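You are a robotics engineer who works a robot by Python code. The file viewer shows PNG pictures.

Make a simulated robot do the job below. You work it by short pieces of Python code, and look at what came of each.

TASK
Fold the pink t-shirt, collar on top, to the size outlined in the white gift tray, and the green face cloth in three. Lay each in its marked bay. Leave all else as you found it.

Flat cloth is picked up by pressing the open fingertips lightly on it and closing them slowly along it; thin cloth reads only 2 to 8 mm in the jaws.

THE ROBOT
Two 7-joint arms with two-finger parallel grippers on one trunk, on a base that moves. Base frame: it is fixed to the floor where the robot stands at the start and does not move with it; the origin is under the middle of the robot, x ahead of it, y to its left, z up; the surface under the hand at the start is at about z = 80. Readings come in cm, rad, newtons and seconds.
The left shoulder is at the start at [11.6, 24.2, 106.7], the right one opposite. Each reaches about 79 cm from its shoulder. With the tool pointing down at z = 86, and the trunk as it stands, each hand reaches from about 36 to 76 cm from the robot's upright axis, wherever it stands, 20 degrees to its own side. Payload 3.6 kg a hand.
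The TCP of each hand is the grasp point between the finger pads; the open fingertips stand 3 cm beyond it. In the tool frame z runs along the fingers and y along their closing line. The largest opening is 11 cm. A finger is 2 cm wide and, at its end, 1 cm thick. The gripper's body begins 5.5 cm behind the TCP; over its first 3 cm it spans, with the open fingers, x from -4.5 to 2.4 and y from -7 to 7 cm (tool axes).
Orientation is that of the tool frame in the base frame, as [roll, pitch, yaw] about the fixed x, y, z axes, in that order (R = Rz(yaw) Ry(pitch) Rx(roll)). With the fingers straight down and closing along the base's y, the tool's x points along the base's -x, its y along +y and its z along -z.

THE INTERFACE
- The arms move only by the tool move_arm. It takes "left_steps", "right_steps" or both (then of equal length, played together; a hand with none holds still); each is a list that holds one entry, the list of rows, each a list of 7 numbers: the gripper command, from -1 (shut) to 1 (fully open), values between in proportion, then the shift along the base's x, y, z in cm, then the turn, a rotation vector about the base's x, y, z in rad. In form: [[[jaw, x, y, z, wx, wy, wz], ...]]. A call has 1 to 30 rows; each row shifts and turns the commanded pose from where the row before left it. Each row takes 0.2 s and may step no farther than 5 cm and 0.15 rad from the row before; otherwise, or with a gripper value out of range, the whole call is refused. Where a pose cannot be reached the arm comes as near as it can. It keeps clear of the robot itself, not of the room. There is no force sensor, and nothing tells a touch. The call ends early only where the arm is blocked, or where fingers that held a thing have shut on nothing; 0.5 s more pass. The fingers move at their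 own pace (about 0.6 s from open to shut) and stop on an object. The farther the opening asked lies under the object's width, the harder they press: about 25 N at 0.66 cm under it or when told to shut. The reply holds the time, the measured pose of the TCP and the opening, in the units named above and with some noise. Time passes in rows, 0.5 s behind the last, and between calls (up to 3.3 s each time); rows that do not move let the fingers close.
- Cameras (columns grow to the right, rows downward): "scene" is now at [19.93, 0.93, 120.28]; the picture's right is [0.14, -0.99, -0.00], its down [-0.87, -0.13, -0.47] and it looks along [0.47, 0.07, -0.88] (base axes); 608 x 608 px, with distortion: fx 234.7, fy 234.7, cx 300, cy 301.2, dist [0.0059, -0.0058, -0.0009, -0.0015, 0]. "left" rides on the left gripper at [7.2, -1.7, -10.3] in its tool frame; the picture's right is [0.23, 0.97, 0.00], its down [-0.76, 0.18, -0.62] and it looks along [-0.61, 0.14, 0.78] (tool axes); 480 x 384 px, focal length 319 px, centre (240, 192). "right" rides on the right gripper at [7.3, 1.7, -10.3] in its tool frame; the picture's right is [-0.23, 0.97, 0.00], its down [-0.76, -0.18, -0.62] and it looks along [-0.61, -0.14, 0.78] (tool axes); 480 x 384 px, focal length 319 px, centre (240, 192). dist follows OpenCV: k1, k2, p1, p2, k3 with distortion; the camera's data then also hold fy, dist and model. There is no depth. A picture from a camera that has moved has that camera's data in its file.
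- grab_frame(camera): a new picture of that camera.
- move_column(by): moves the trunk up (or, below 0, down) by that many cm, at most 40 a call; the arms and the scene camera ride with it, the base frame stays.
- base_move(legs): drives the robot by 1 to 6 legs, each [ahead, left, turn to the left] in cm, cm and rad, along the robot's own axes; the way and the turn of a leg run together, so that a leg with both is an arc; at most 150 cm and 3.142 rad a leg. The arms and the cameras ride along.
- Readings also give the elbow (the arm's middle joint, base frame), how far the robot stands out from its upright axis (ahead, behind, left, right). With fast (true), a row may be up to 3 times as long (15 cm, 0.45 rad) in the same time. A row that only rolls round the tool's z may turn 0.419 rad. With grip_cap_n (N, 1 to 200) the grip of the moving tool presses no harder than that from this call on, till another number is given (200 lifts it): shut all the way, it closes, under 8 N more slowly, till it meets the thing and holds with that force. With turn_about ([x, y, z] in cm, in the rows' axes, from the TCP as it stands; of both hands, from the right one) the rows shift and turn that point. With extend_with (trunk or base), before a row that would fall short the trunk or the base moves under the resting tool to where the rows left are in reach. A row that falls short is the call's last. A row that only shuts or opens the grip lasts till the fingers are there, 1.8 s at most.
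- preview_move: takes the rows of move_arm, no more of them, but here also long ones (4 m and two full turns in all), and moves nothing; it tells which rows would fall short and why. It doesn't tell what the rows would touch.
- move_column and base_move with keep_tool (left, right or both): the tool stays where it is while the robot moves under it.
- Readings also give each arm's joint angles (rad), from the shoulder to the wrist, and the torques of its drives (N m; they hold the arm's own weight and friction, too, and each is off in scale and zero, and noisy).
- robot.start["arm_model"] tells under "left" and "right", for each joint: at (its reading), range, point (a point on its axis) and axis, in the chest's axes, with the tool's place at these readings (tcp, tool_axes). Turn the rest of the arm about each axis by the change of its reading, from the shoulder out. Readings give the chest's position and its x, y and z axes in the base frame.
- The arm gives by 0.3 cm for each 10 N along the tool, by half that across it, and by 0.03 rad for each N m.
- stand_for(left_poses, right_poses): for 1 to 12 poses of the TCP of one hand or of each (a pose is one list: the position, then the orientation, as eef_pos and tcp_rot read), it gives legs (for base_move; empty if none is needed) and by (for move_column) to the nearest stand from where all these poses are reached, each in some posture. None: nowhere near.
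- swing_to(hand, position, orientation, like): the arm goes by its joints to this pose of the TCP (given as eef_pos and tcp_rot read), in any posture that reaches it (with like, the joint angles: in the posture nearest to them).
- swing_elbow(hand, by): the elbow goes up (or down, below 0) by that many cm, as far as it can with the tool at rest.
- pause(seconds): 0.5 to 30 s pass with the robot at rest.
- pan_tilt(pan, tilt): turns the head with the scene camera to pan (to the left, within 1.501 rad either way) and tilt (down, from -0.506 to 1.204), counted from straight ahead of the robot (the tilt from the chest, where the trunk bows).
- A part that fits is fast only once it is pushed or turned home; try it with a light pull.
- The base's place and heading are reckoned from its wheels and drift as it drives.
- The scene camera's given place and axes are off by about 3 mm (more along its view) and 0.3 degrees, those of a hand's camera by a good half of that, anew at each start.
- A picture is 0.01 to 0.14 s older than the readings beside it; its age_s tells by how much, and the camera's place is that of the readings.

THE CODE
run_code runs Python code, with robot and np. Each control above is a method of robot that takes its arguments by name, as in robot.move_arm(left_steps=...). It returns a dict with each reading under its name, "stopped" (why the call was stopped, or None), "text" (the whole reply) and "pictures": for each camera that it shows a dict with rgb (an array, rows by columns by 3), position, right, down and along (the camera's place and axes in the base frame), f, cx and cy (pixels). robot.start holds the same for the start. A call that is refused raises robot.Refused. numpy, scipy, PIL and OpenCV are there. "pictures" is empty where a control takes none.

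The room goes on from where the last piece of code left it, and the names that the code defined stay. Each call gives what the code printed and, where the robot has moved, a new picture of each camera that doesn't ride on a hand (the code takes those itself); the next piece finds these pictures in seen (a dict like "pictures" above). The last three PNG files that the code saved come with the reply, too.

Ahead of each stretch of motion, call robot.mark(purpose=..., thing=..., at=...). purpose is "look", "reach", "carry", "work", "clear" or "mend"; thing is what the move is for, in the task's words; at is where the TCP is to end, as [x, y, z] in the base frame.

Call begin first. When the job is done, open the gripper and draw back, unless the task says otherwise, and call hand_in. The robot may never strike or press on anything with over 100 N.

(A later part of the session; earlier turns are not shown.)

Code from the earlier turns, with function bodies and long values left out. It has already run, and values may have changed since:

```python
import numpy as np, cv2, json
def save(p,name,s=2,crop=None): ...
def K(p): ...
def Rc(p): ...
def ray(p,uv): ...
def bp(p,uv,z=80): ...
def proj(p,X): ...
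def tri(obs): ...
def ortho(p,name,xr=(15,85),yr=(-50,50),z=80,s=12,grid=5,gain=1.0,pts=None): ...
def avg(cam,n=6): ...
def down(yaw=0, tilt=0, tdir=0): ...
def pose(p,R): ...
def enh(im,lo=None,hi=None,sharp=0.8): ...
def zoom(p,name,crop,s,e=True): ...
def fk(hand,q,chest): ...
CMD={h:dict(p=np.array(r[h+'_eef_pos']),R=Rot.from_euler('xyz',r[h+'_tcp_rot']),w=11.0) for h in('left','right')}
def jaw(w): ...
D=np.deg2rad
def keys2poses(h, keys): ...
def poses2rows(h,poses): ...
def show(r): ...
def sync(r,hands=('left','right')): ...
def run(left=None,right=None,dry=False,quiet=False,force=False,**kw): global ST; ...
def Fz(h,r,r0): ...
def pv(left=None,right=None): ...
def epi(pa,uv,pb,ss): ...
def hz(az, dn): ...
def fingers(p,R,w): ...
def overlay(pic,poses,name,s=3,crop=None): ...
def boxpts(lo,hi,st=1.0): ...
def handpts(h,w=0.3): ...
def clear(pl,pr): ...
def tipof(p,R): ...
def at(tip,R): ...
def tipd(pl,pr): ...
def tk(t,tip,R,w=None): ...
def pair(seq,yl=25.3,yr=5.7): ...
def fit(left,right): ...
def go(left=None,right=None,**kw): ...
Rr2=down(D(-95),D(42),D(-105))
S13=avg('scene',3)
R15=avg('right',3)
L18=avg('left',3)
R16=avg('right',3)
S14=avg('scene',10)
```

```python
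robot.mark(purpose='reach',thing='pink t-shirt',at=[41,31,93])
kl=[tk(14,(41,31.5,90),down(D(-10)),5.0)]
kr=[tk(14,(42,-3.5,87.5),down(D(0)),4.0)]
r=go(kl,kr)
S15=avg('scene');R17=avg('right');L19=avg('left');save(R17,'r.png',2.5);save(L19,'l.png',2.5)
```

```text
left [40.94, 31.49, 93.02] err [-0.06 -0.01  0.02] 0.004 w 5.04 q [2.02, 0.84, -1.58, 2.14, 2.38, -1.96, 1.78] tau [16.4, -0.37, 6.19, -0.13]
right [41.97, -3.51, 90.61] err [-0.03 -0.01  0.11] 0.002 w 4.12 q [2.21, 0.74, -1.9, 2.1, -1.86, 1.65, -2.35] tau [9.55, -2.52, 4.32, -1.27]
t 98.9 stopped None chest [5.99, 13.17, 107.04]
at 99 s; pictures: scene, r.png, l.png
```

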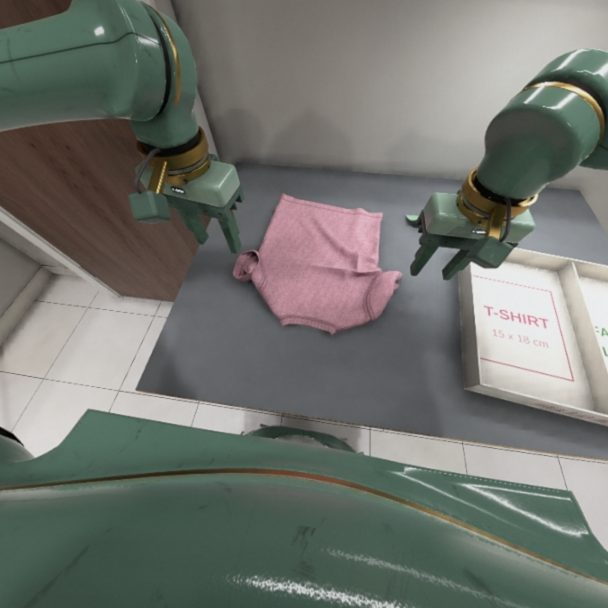

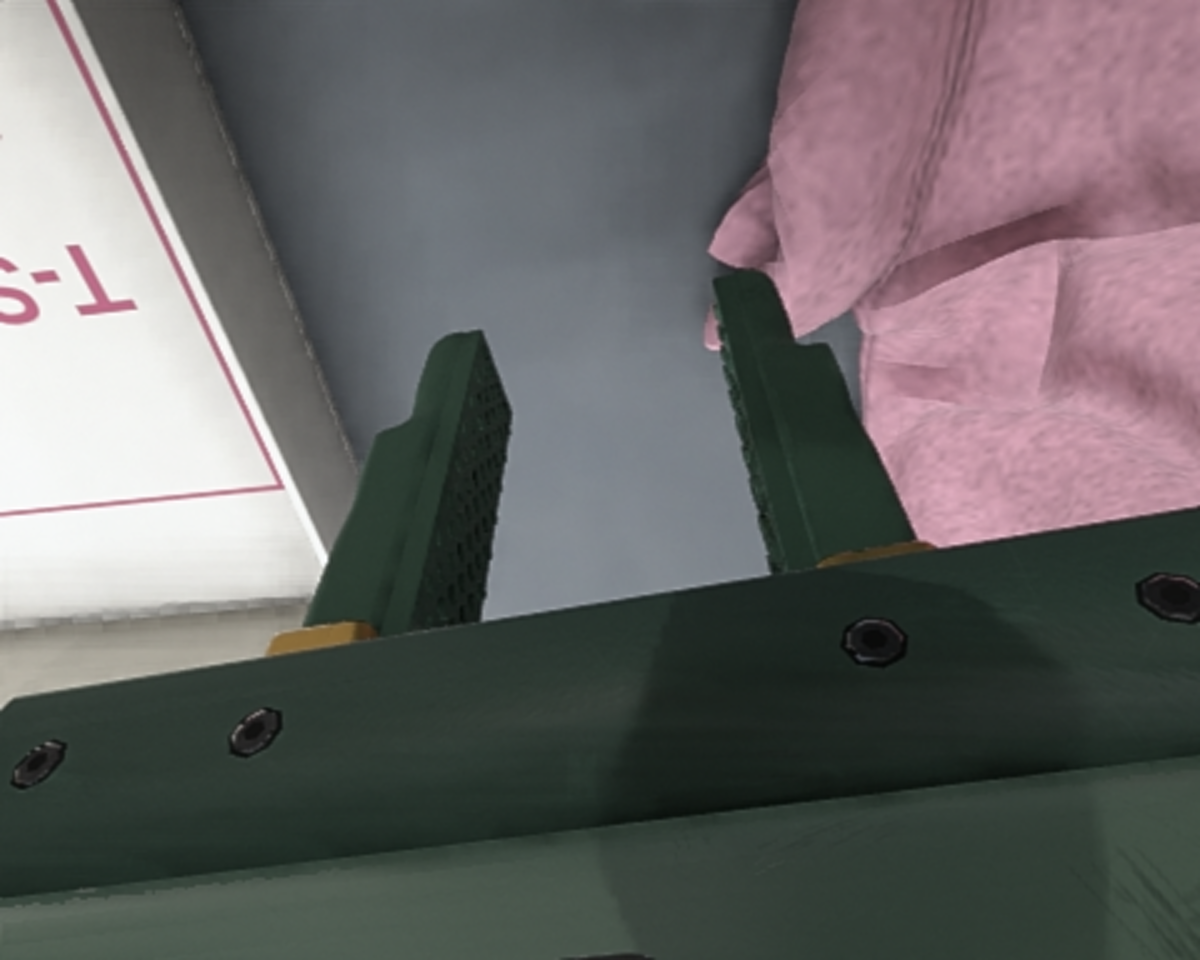

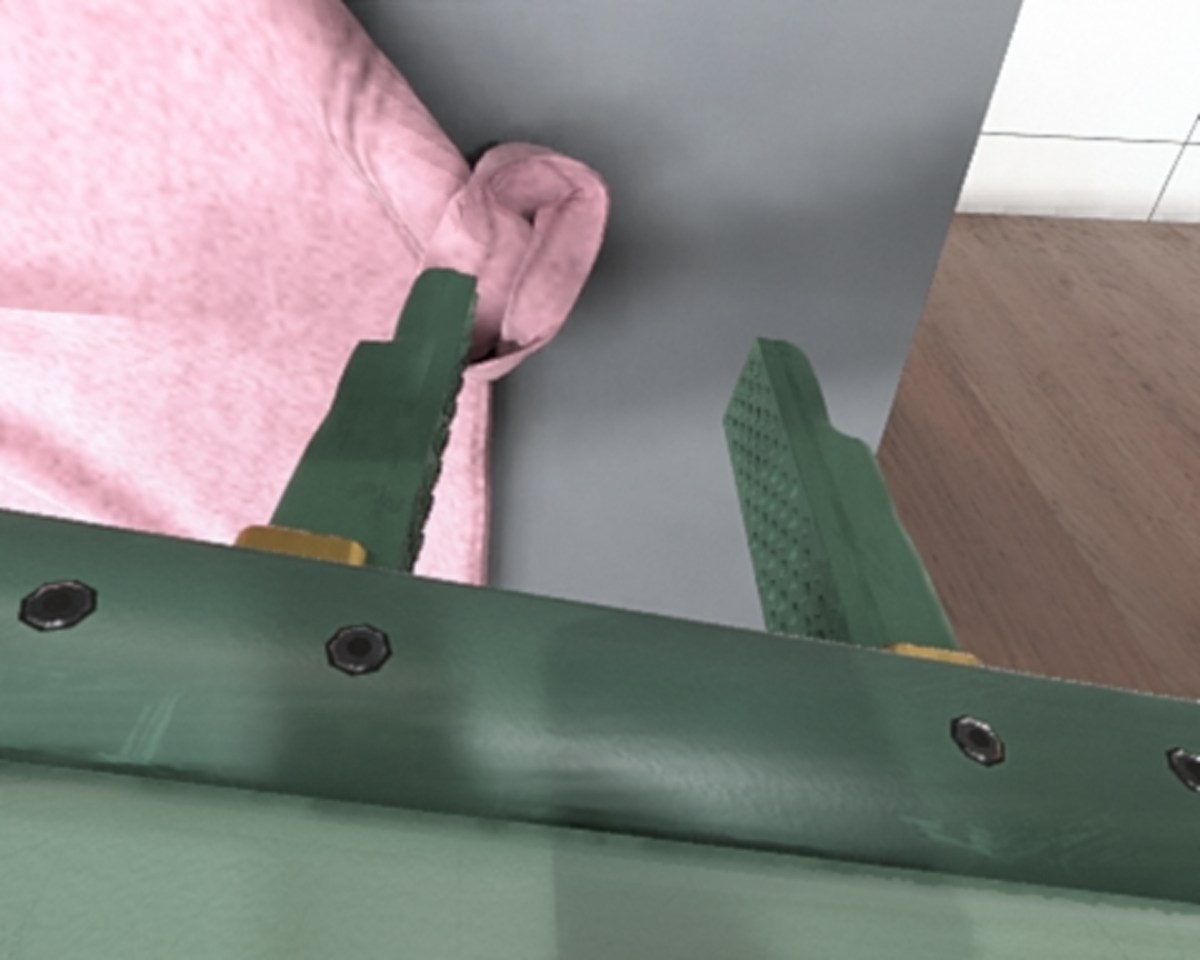

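```python
zoom(L19,'l.png',(150,40,260,165),8)
zoom(R17,'r.png',(260,30,370,155),8)
print('R corner',tri([(R17,(283.5,100)),(S15,(399,285))]))
print('R nose',tri([(R17,(282,138)),(S15,(402,274))]))
print('L far rim',tri([(L19,(195,151.5)),(S15,(251,249.5))]))
print('L near-left',tri([(L19,(241,72)),(S15,(233,274))]))
print('L inner tab',tri([(L19,(184,77)),(S15,(248.5,272.5))]))
print('L hole',tri([(L19,(212.5,86)),(S15,(244.5,272))]))
print('L near',tri([(L19,(205,57)),(S15,(244,281))]))
```

```text
R corner (array([42.86804617, -1.15127861, 81.89277671]), [0.19, 0.19])
R nose (array([45.08098014, -1.62342774, 82.54669325]), [0.2, 0.2])
L far rim (array([45.97706387, 28.47251963, 83.21429436]), [0.02, 0.02])
L near-left (array([40.89207686, 31.44742304, 81.04039136]), [0.18, 0.18])
L inner tab (array([40.81662398, 27.83261819, 82.57354771]), [0.04, 0.04])
L hole (array([42.16801633, 29.49217568, 80.40980367]), [0.12, 0.12])
L near (array([40.10669221, 29.00948976, 80.39813083]), [0.04, 0.04])
at 99 s; pictures: l.png, r.png
```

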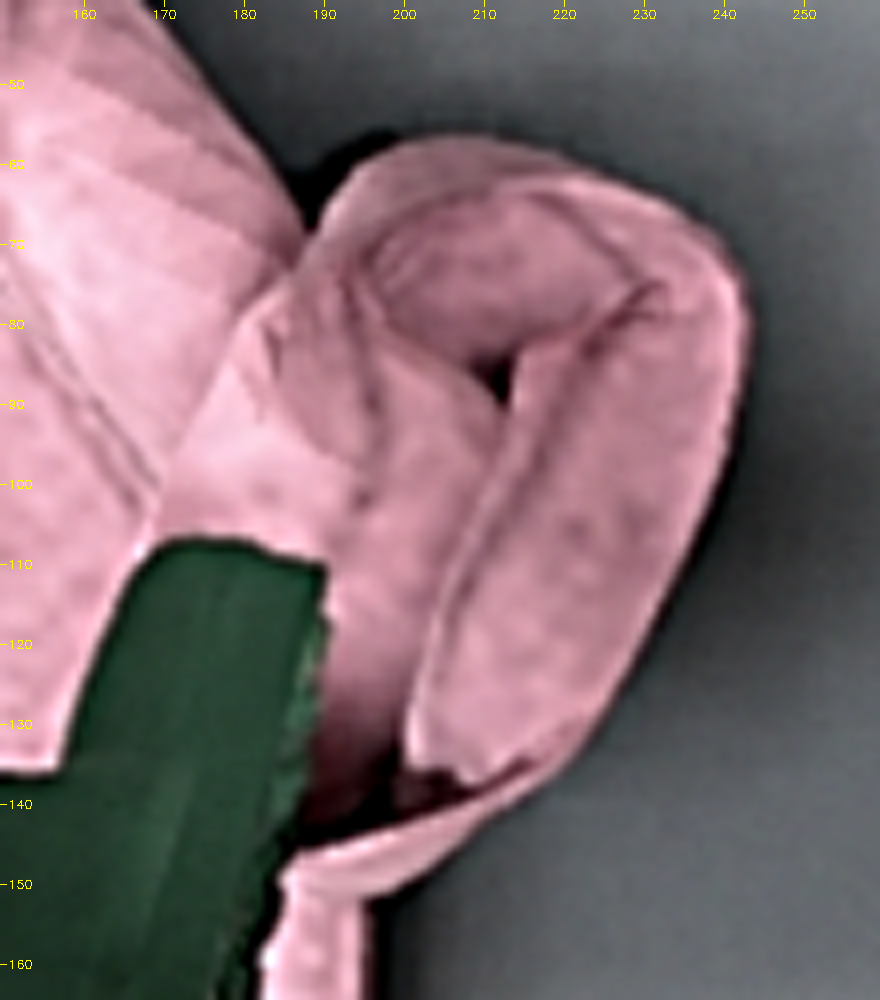

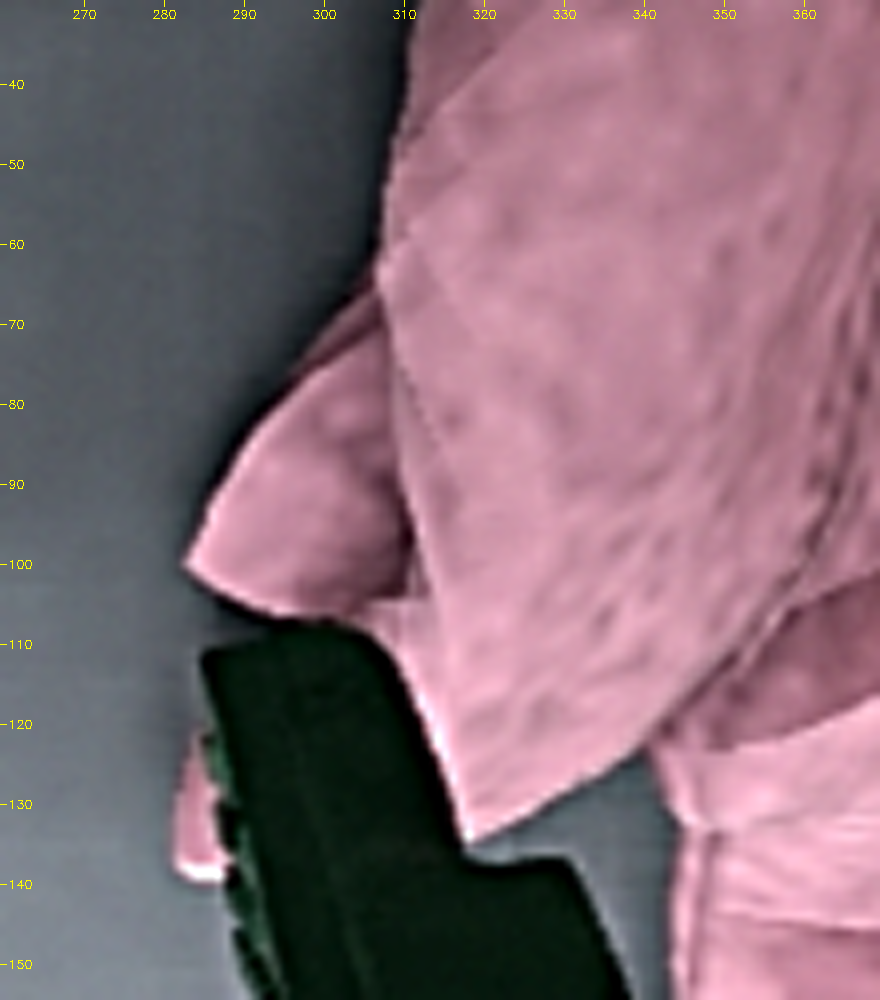

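```python
RL=down(D(-16),D(12),D(-106));RR=down(D(10),D(40),D(100))
kl=[tk(7,(42.4,31.6,84),RL,3.0),tk(12,(42.3,31.2,80.45),RL,3.0)]
kr=[tk(6,(42.6,-2.6,83.3),RR,2.6),tk(9,(42.4,-1.3,81.7),RR,2.6),tk(12,(42.15,0.15,81.65),RR,2.6)]
robot.mark(purpose='reach',thing='pink t-shirt',at=kl[-1][1].tolist())
pl,pr=fit(kl,kr)
print('low',[round(min((R.apply(handpts(h,w))+p)[:,2].min() for p,R,w in ps),2) for h,ps in(('left',pl),('right',pr))])
A=pr[-1][1].apply(handpts('right',2.6))+pr[-1][0];print('over tray',A[A[:,1]<-11.5][:,2].min())
r=run(pl,pr)
R18=avg('right',3);L20=avg('left',3);save(R18,'r.png',2.5);save(L20,'l.png',2.5)
```

```text
low [np.float64(79.83), np.float64(79.85)]
over tray 84.42790894182451
left [42.46, 31.83, 83.48] err [-0.01  0.03  0.1 ] 0.004 w 3.04 q [1.61, 0.92, -1.44, 2.06, 2.08, -1.71, 1.37] tau [17.19, 1.62, 5.98, 1.72]
right [42.42, -1.72, 84.05] err [-0.06  0.03  0.1 ] 0.003 w 2.64 q [1.74, 1.01, -1.71, 1.99, -1.43, 1.08, -2.86] tau [8.96, 0.22, 4.94, 0.53]
t 101.9 stopped None chest [5.91, 13.17, 107.17]
at 102 s; pictures: scene, r.png, l.png
```

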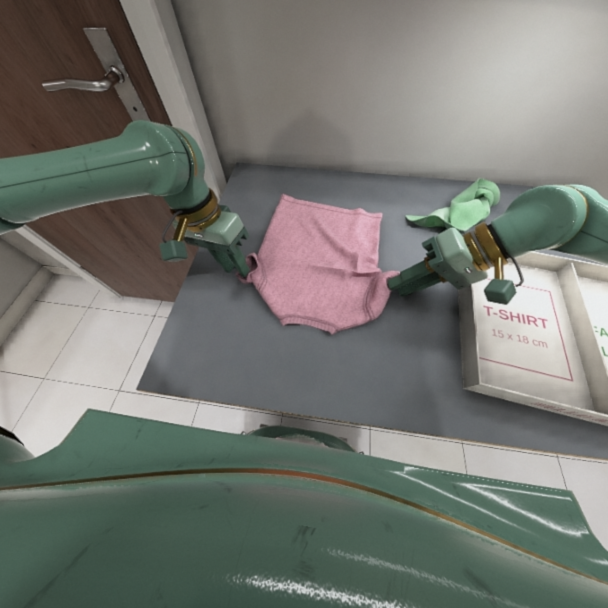

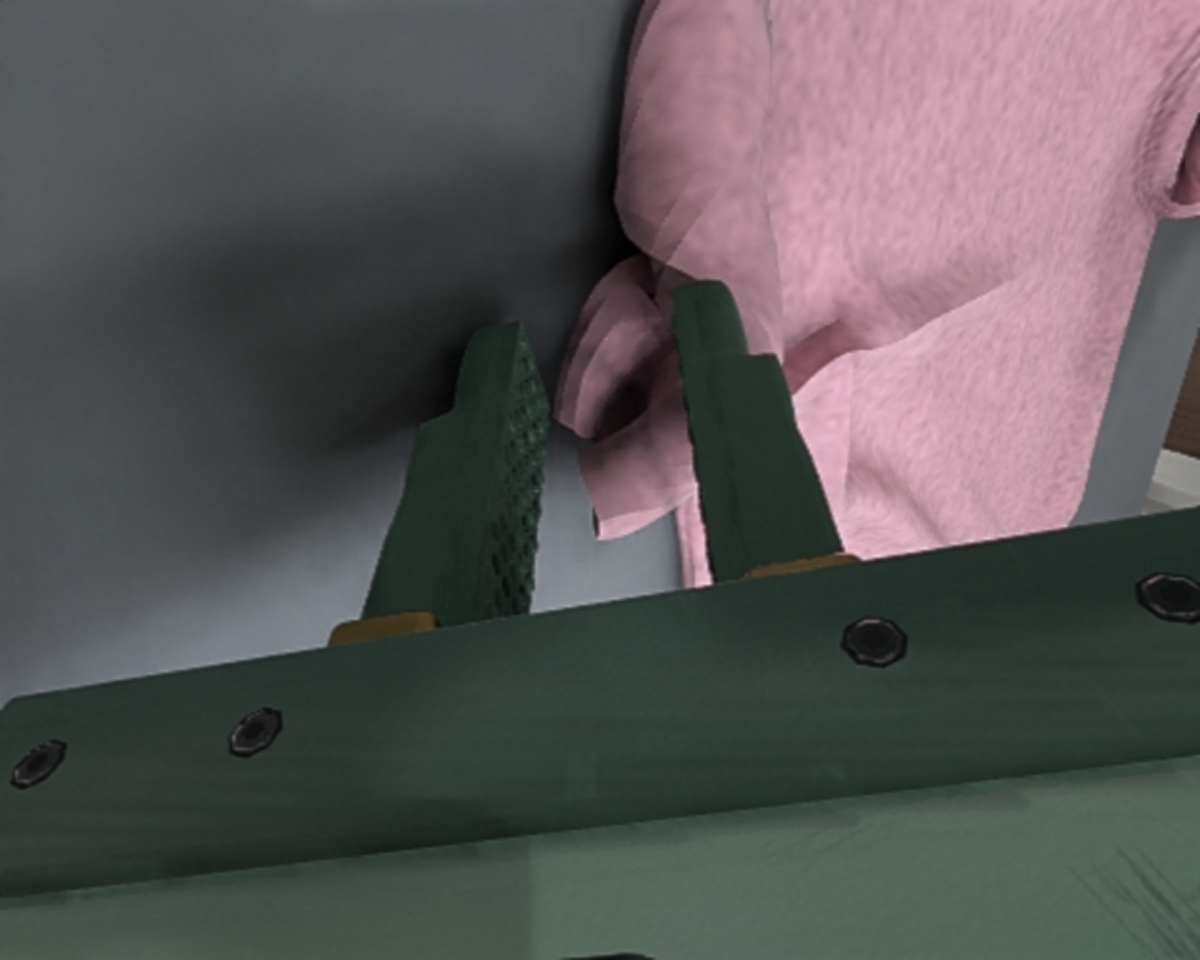

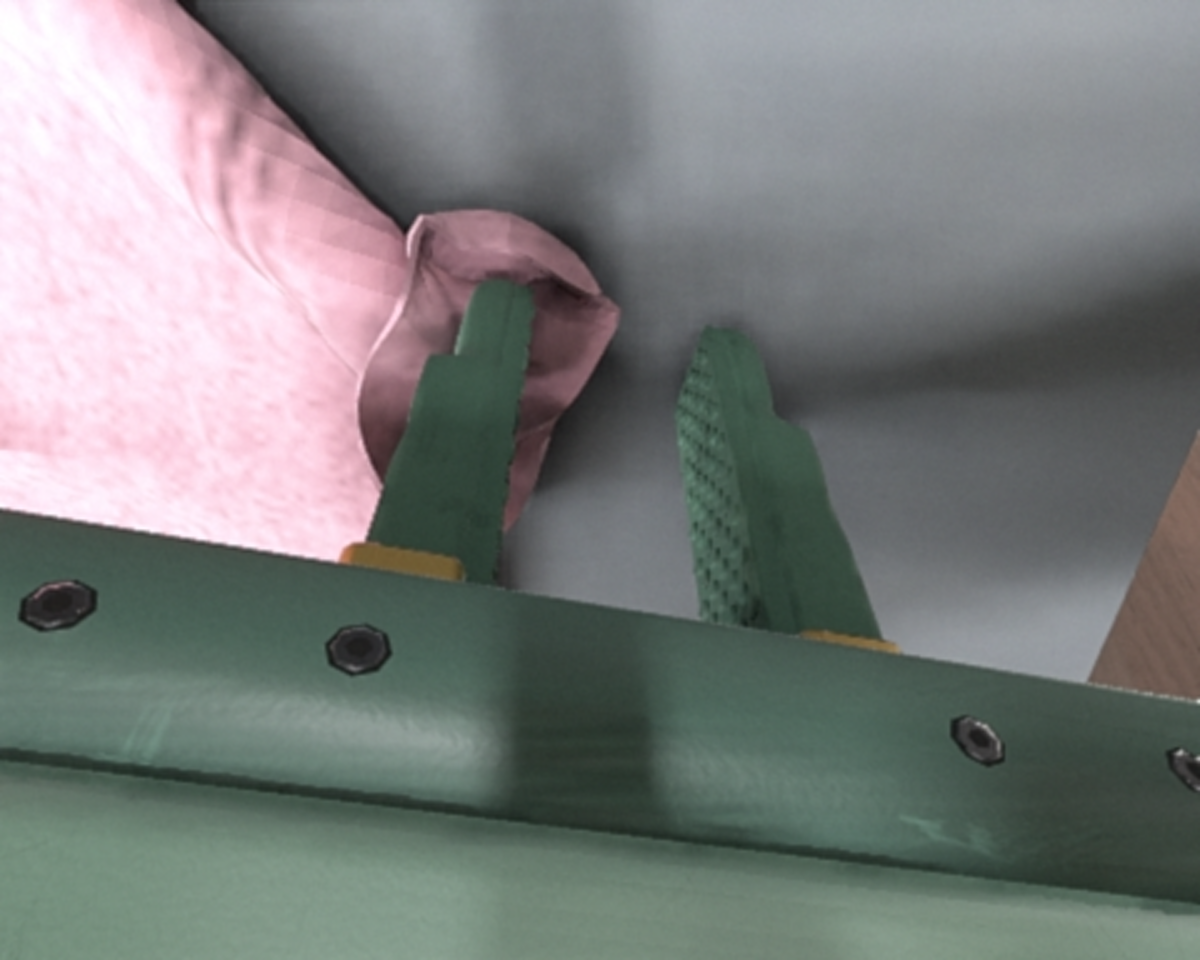

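```python
def intool(h,X): return CMD[h]['R'].inv().apply(np.array(X)-CMD[h]['p']).round(2)
print(intool('right',[42.87,-1.15,81.9]),proj(R18,[42.87,-1.15,81.9]))
X,e=tri([(R17,(283.5,100)),(R18,(224,168))]);print(X,e,intool('right',X))
S16=avg('scene',4)
X,e=tri([(L20,(247,124)),(L19,(241,72))]);print(X,e,intool('left',X))
overlay(R18,[(CMD['right']['p'],CMD['right']['R'],2.6)],'r.png',6,(170,70,330,240))
zoom(S16,'s.png',(365,255,425,315),12,e=False)
```

```text
[-0.48 -0.92  1.91] [223.06781668 163.05503529]
[43.14778033 -1.06440521 81.79221877] [0.05, 0.05] [-0.77 -0.96  2.01]
[40.87289105 31.66657274 81.43013768] [0.28, 0.28] [ 1.5  -0.15  2.03]
at 102 s; pictures: r.png, s.png
```

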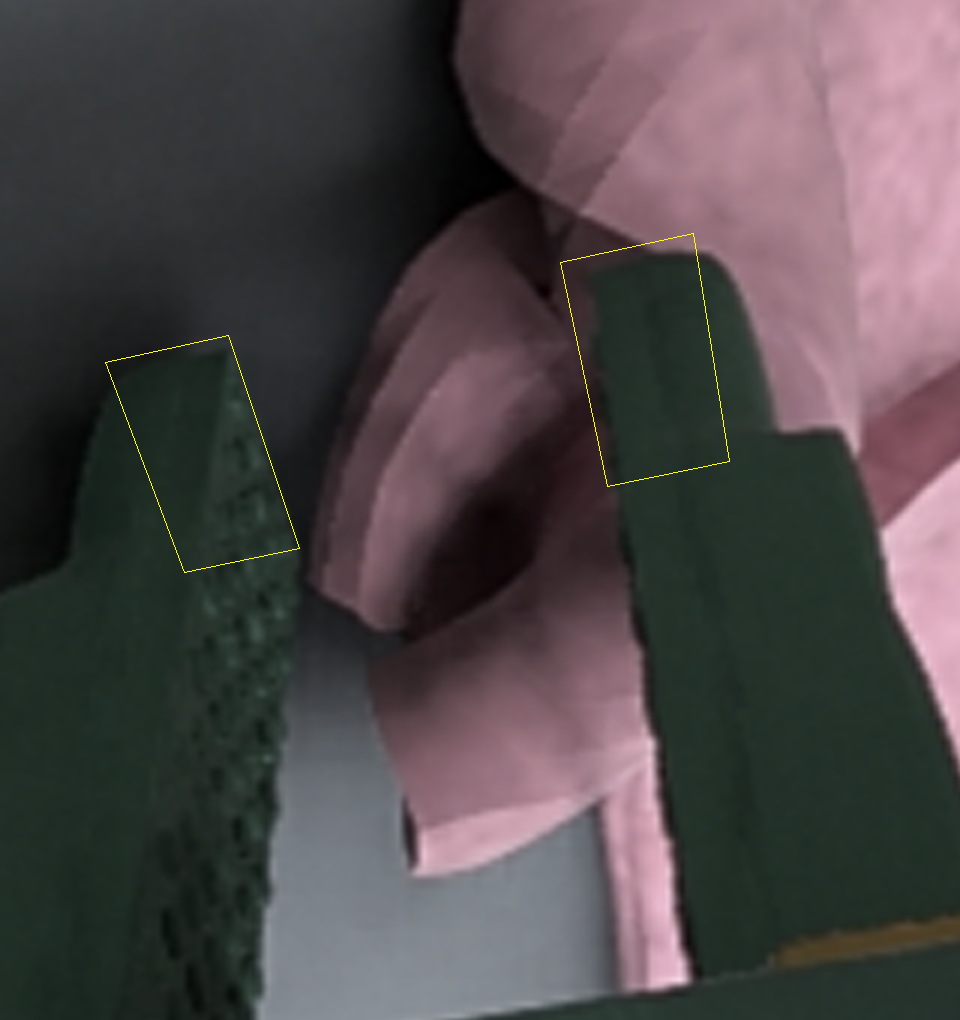

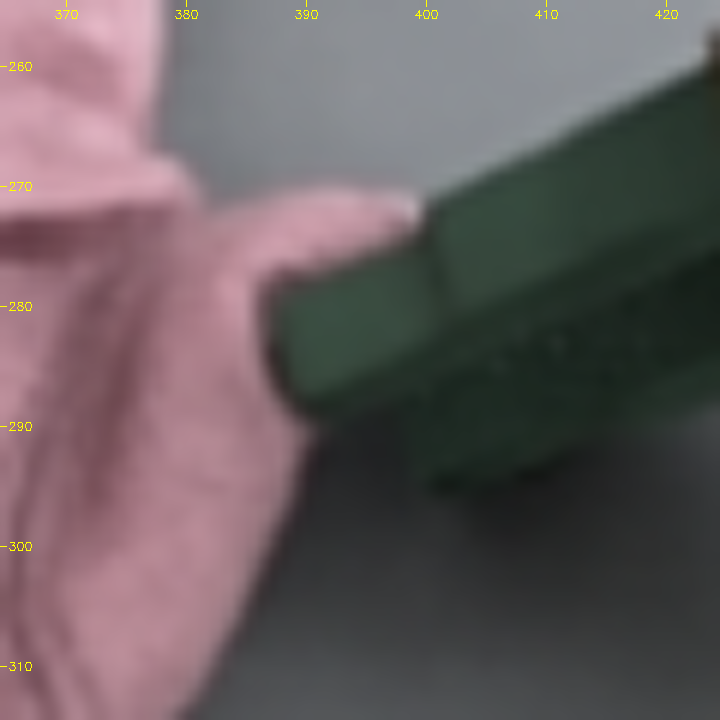

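```python
pR=CMD['right']['p']+[0.35,0.7,-0.1];pL=CMD['left']['p']+[-0.4,0,-0.1]
r=go([(2,pL,None,2.8),(7,pL,None,0.0)],[(2,pR,None,2.4),(7,pR,None,0.0)])
R19=avg('right',3);L21=avg('left',3);save(R19,'r.png',2);save(L21,'l.png',2)
```

```text
left [41.99, 31.87, 83.34] err [-0.08  0.07  0.06] 0.005 w 0.16 q [1.61, 0.93, -1.45, 2.07, 2.08, -1.71, 1.37] tau [16.59, 1.55, 5.9, 1.95]
right [42.75, -1.08, 83.96] err [-0.08 -0.03  0.11] 0.006 w 0.0 q [1.74, 0.99, -1.7, 1.97, -1.43, 1.08, -2.85] tau [9.0, 1.07, 4.82, 0.67]
t 104.7 stopped None chest [5.92, 13.17, 107.16]
at 105 s; pictures: scene, r.png, l.png
```

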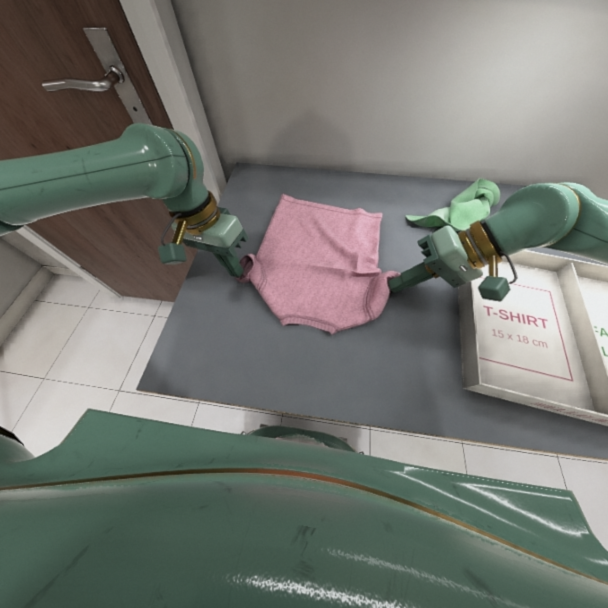

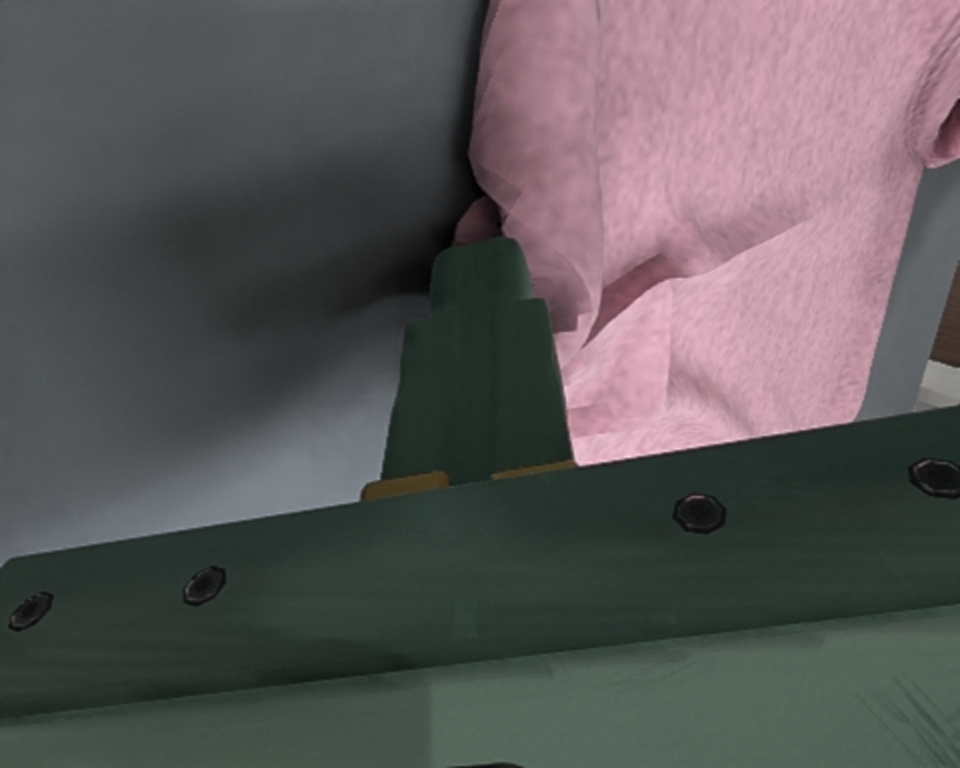

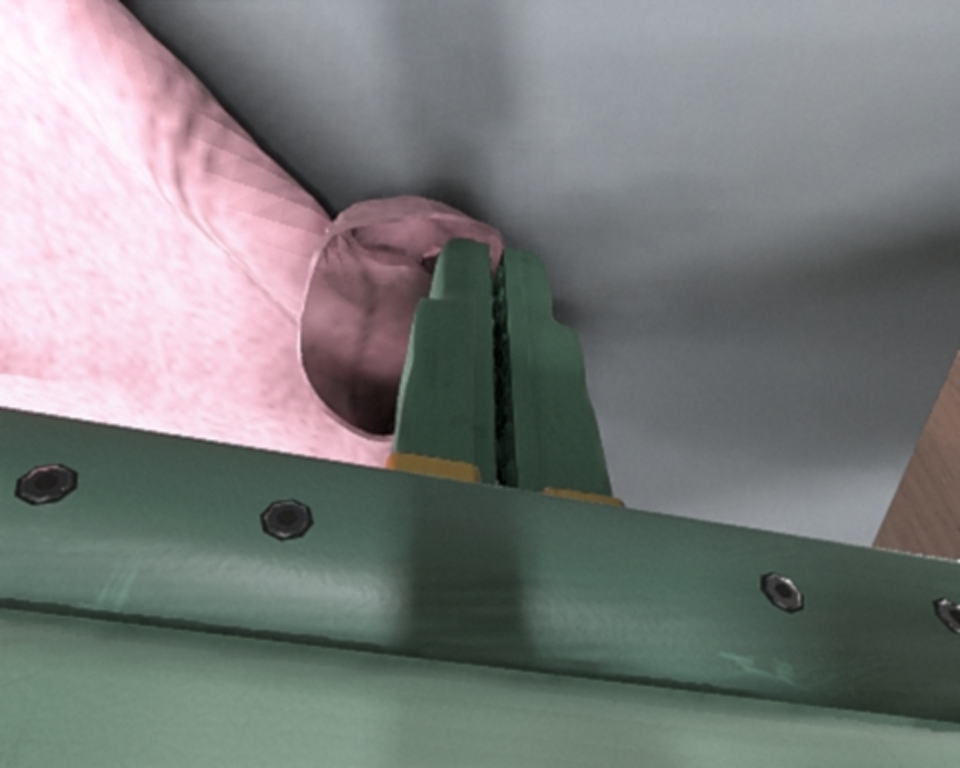

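```python
robot.mark(purpose='mend',thing='pink t-shirt',at=[42.5,-1.5,85.5])
r=go(right=[tk(2,(42.6,0.0,82.2),RR,1.0),tk(6,(42.3,-1.0,84.2),down(D(-10),D(20),D(100)),3.0)])
R20=avg('right',3);save(R20,'r.png',2.5)
S17=avg('scene',4);zoom(S17,'s.png',(365,255,425,315),12,e=False)
```

```text
left [41.97, 31.86, 83.34] err [-0.1   0.06  0.06] 0.004 w 0.16 q [1.61, 0.93, -1.45, 2.07, 2.08, -1.71, 1.37] tau [17.17, 1.55, 6.04, 1.62]
right [42.44, -2.08, 87.17] err [-0.04 -0.07  0.15] 0.004 w 3.0 q [2.0, 0.89, -1.82, 2.06, -1.7, 1.33, -2.24] tau [8.91, -1.34, 4.68, -0.29]
t 106.4 stopped None chest [5.87, 13.15, 107.26]
at 106 s; pictures: scene, r.png, s.png
```

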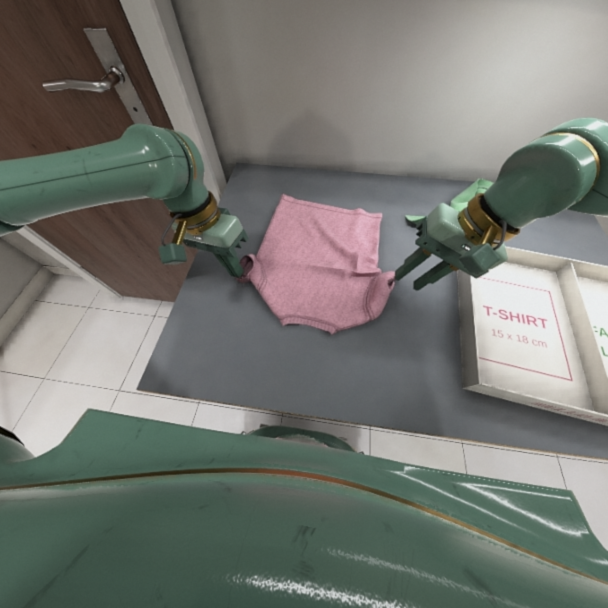

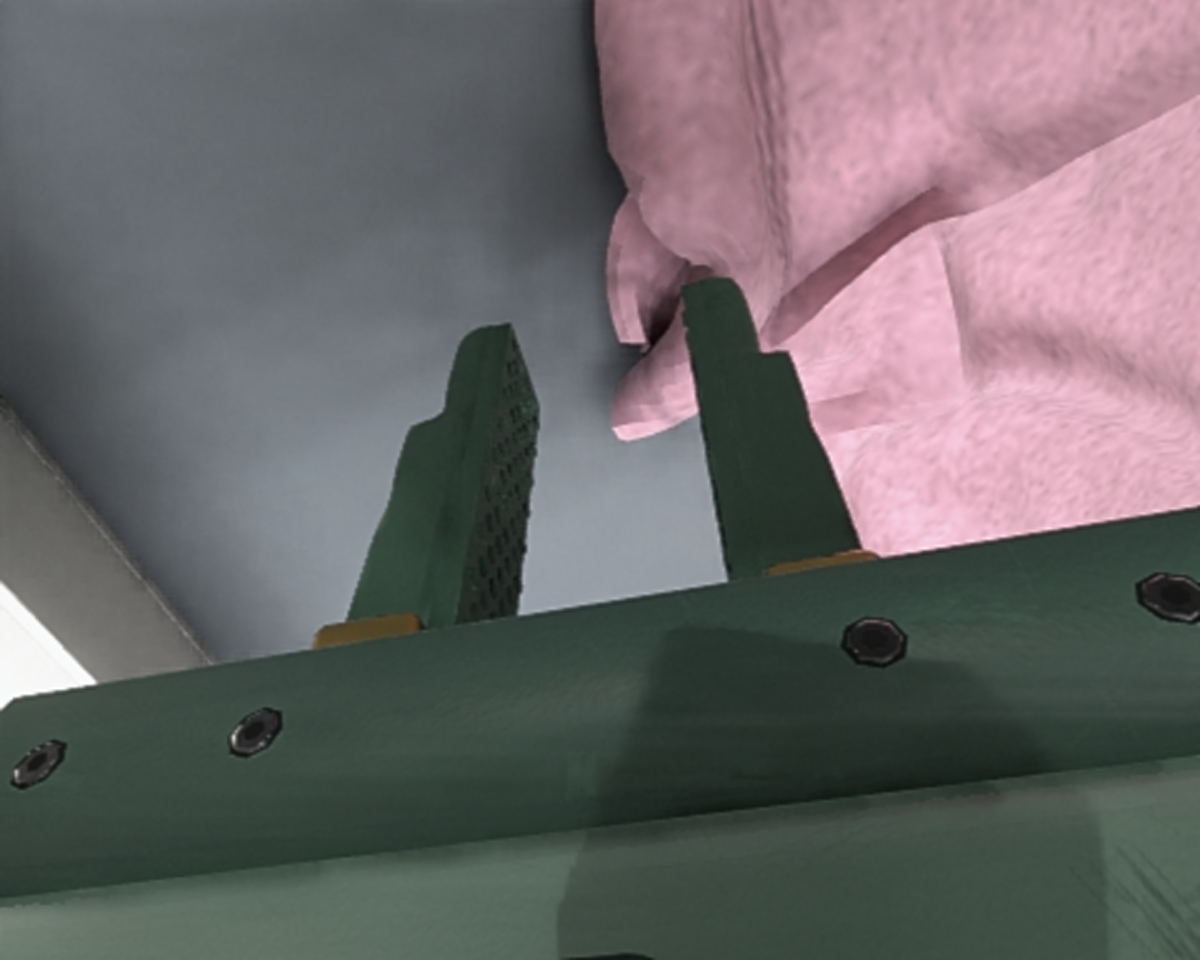

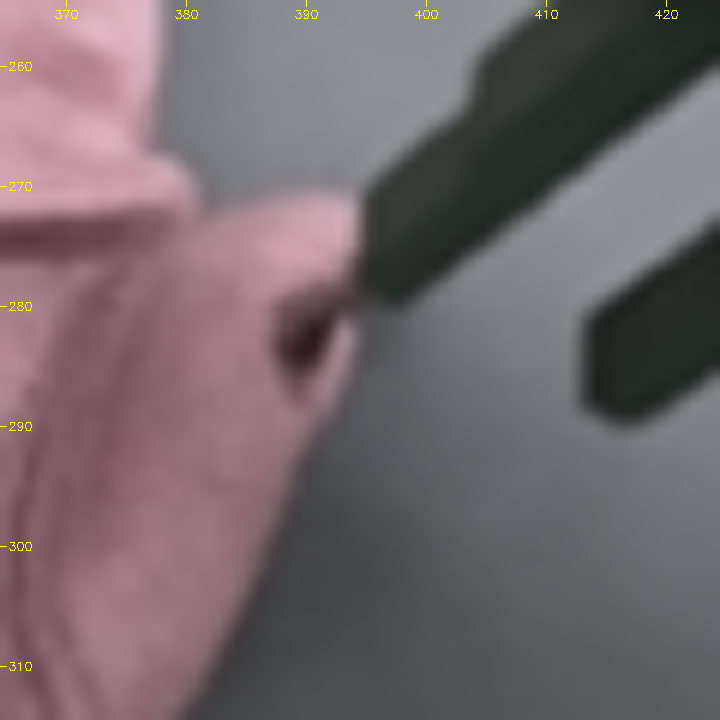

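```python
print('tip',tri([(R20,(250,137)),(S17,(393,281.5))]))
print('base',tri([(R20,(251,80)),(S17,(388.5,290))]))
epi(R20,(250,137),[S17],np.arange(16,20,.5))
zoom(R20,'r.png',(220,50,320,190),8)
ortho(R20,'o.png',xr=(37,49),yr=(-4,8),s=70,z=82,grid=1)
```

```text
tip (array([43.56738772, -0.26543586, 81.6612841 ]), [0.07, 0.07])
base (array([40.69636277,  0.92217502, 82.56963034]), [0.11, 0.11])
   16.0 [42.7 -0.6 83.8] [[399.0, 279.0]]
   16.5 [42.9 -0.5 83.3] [[397.0, 279.0]]
   17.0 [43.1 -0.4 82.9] [[396.0, 280.0]]
   17.5 [43.3 -0.4 82.4] [[395.0, 280.0]]
   18.0 [43.5 -0.3 82. ] [[394.0, 281.0]]
   18.5 [43.7 -0.2 81.5] [[392.0, 281.0]]
   19.0 [43.9 -0.1 81.1] [[391.0, 281.0]]
   19.5 [44.1 -0.1 80.6] [[390.0, 282.0]]
at 106 s; pictures: r.png, o.png
```

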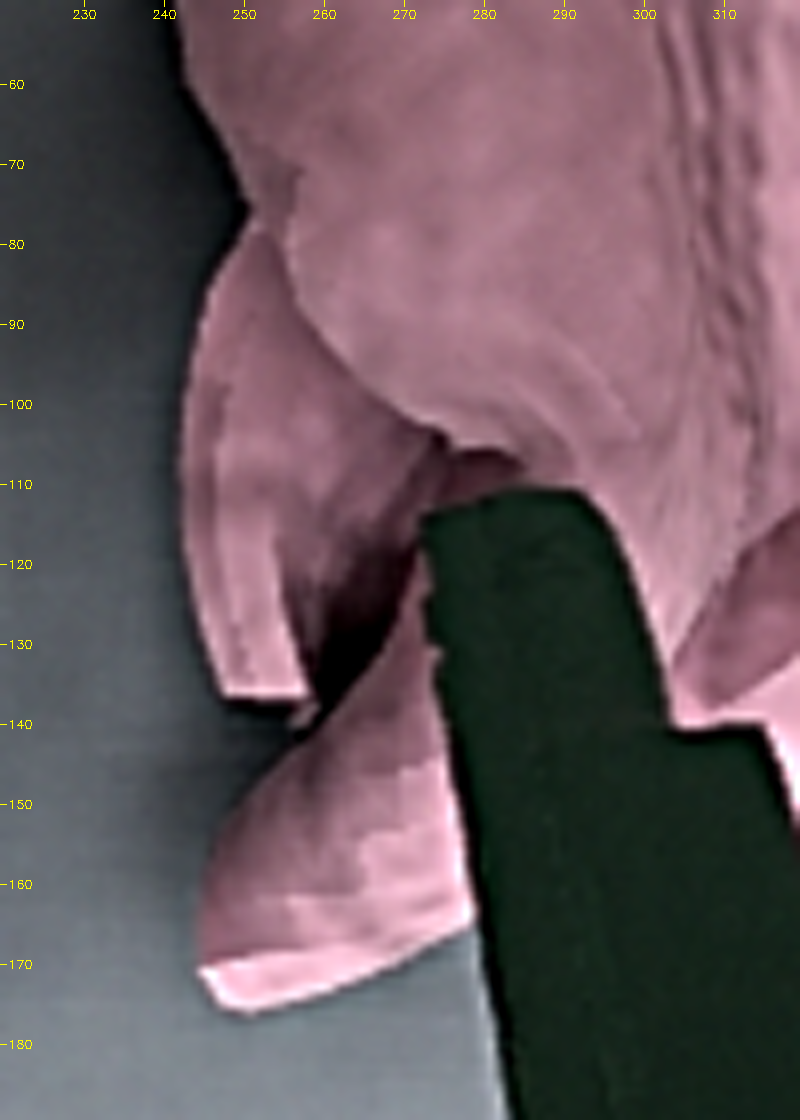

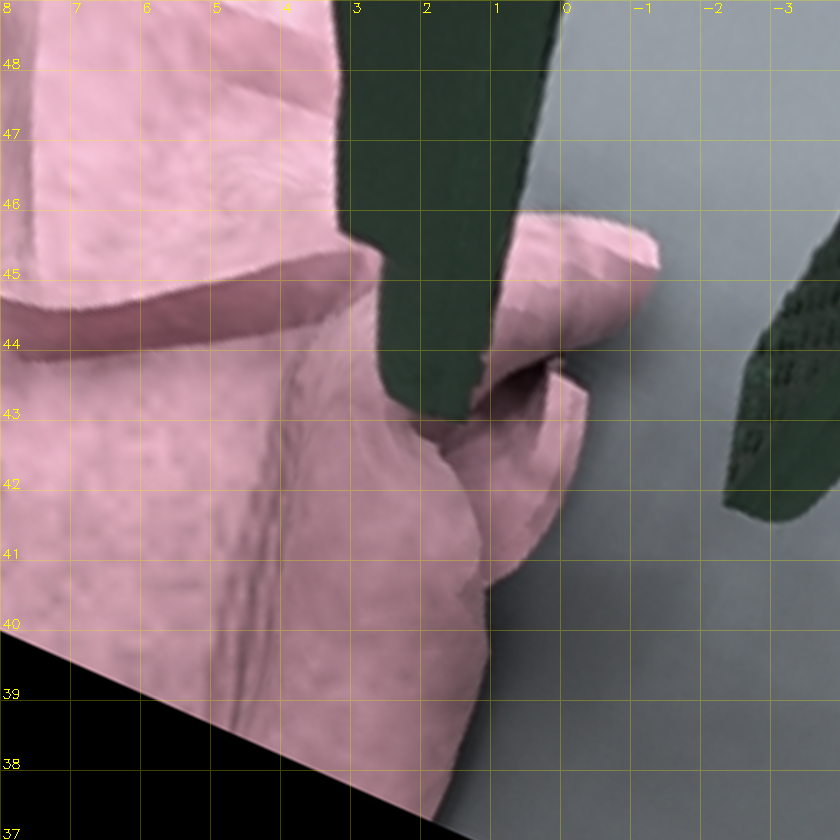

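```python
RR=down(D(-22),D(8),D(68))
r=go(right=[tk(3,(42.25,-0.7,83.3),RR,2.4),tk(8,(42.3,-0.45,80.45),RR,2.4)])
R21=avg('right',3);save(R21,'r0.png',2)
r=go(right=[(4,None,None,0.0)])
R22=avg('right',3);save(R22,'r.png',2)
```

```text
left [41.98, 31.88, 83.33] err [-0.09  0.08  0.05] 0.005 w 0.16 q [1.61, 0.93, -1.45, 2.07, 2.08, -1.71, 1.37] tau [16.75, 1.37, 6.29, 1.67]
right [42.1, -0.81, 83.55] err [-0.04  0.03  0.13] 0.004 w 2.32 q [2.01, 0.74, -1.92, 2.12, -2.0, 1.38, -1.78] tau [9.15, -1.01, 4.45, -0.15]
t 108.2 stopped None chest [5.89, 13.16, 107.25]
left [41.98, 31.88, 83.33] err [-0.09  0.08  0.05] 0.005 w 0.16 q [1.61, 0.93, -1.45, 2.07, 2.08, -1.71, 1.37] tau [16.91, 1.19, 6.13, 1.44]
right [42.06, -0.86, 83.58] err [-0.08 -0.02  0.16] 0.005 w 0.0 q [2.01, 0.74, -1.92, 2.12, -2.0, 1.38, -1.78] tau [9.49, -0.87, 4.43, -0.01]
t 110.0 stopped None chest [5.89, 13.17, 107.25]
at 110 s; pictures: scene, r0.png, r.png
```

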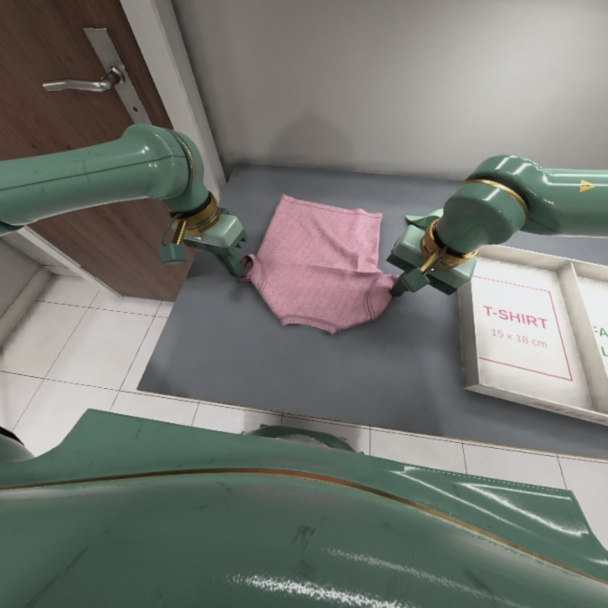

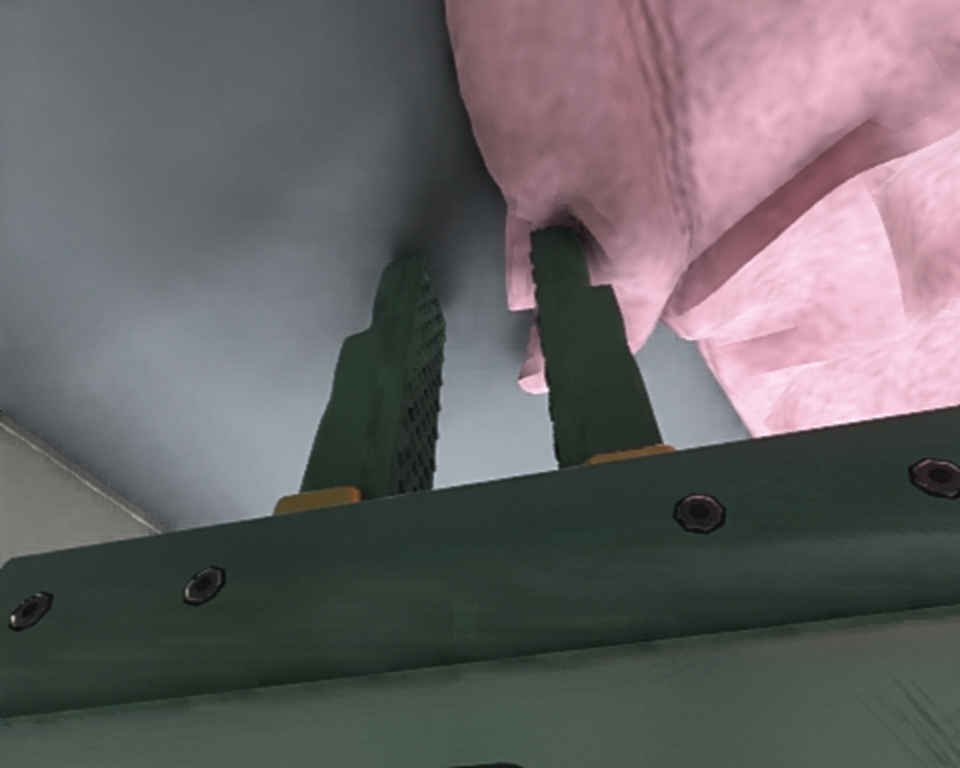

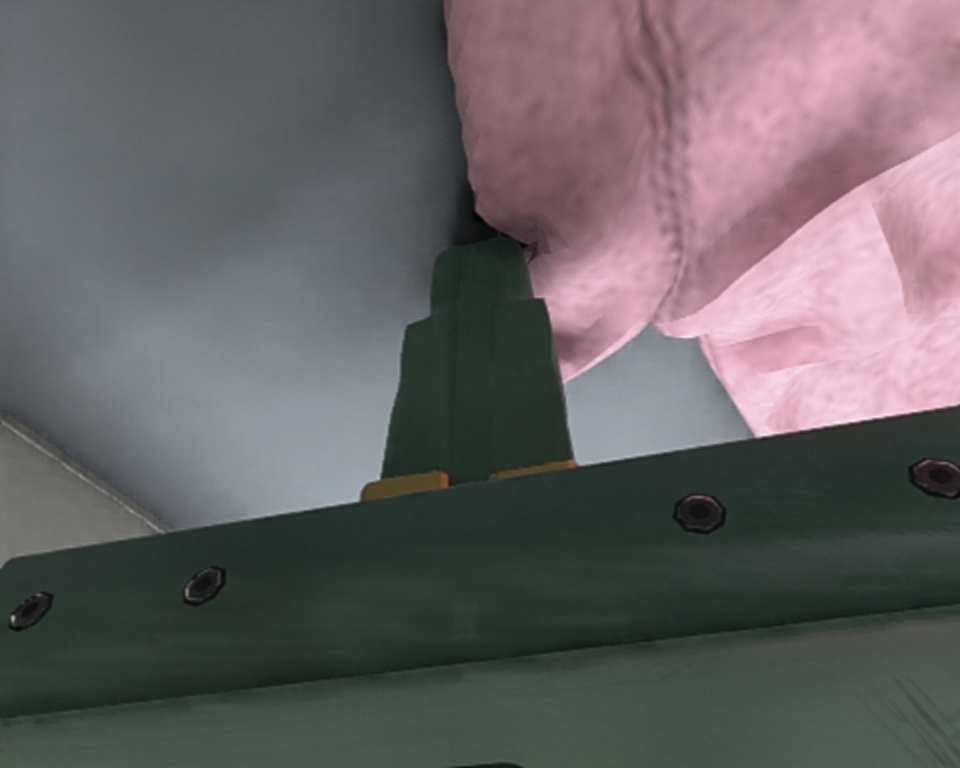

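```python
r0=r
RR=down(D(-22),D(3),D(-112))
for z in(80.3,80.1,79.95):
    r=go(right=[tk(2 if z>80.2 else 1,(42.3,-0.45,z),RR)],quiet=True);f=Fz('right',r,r0);print(z,r['right_eef_pos'],round(f,1),r['right_joint torques'][:4])
    if r['right_eef_pos'][2]-CMD['right']['p'][2]>0.24: break
robot.mark(purpose='work',thing='pink t-shirt',at=[40,-3.8,83])
kl=[tk(10,(40.4,34.0,81.2),down(D(-20),D(25),D(-110)))]
kr=[tk(10,(40.0,-3.8,z),RR)]
r=go(kl,kr)
S18=avg('scene',4);ortho(S18,'o.png',xr=(22,72),yr=(-10,40),s=20,z=80.3)
R23=avg('right',3);L22=avg('left',3);save(R23,'r.png',2);save(L22,'l.png',2)
```

```text
80.3 [42.24, -0.29, 83.5] 0.9 [9.55, -1.07, 3.74, -0.09]
80.1 [42.28, -0.29, 83.43] 4.5 [7.87, -0.59, 3.27, 0.0]
left [40.78, 35.2, 83.92] err [-0.05  0.01  0.  ] 0.006 w 0.16 q [1.5, 1.1, -1.34, 2.03, 2.25, -1.6, 1.0] tau [15.43, 2.57, 6.17, 1.73]
right [40.01, -3.68, 83.27] err [-0.05 -0.03  0.17] 0.003 w 0.0 q [2.08, 0.7, -2.0, 2.14, -2.0, 1.54, -1.81] tau [9.53, -0.74, 4.27, -0.12]
t 113.9 stopped None chest [5.88, 13.18, 107.25]
at 114 s; pictures: scene, o.png, r.png, l.png
```

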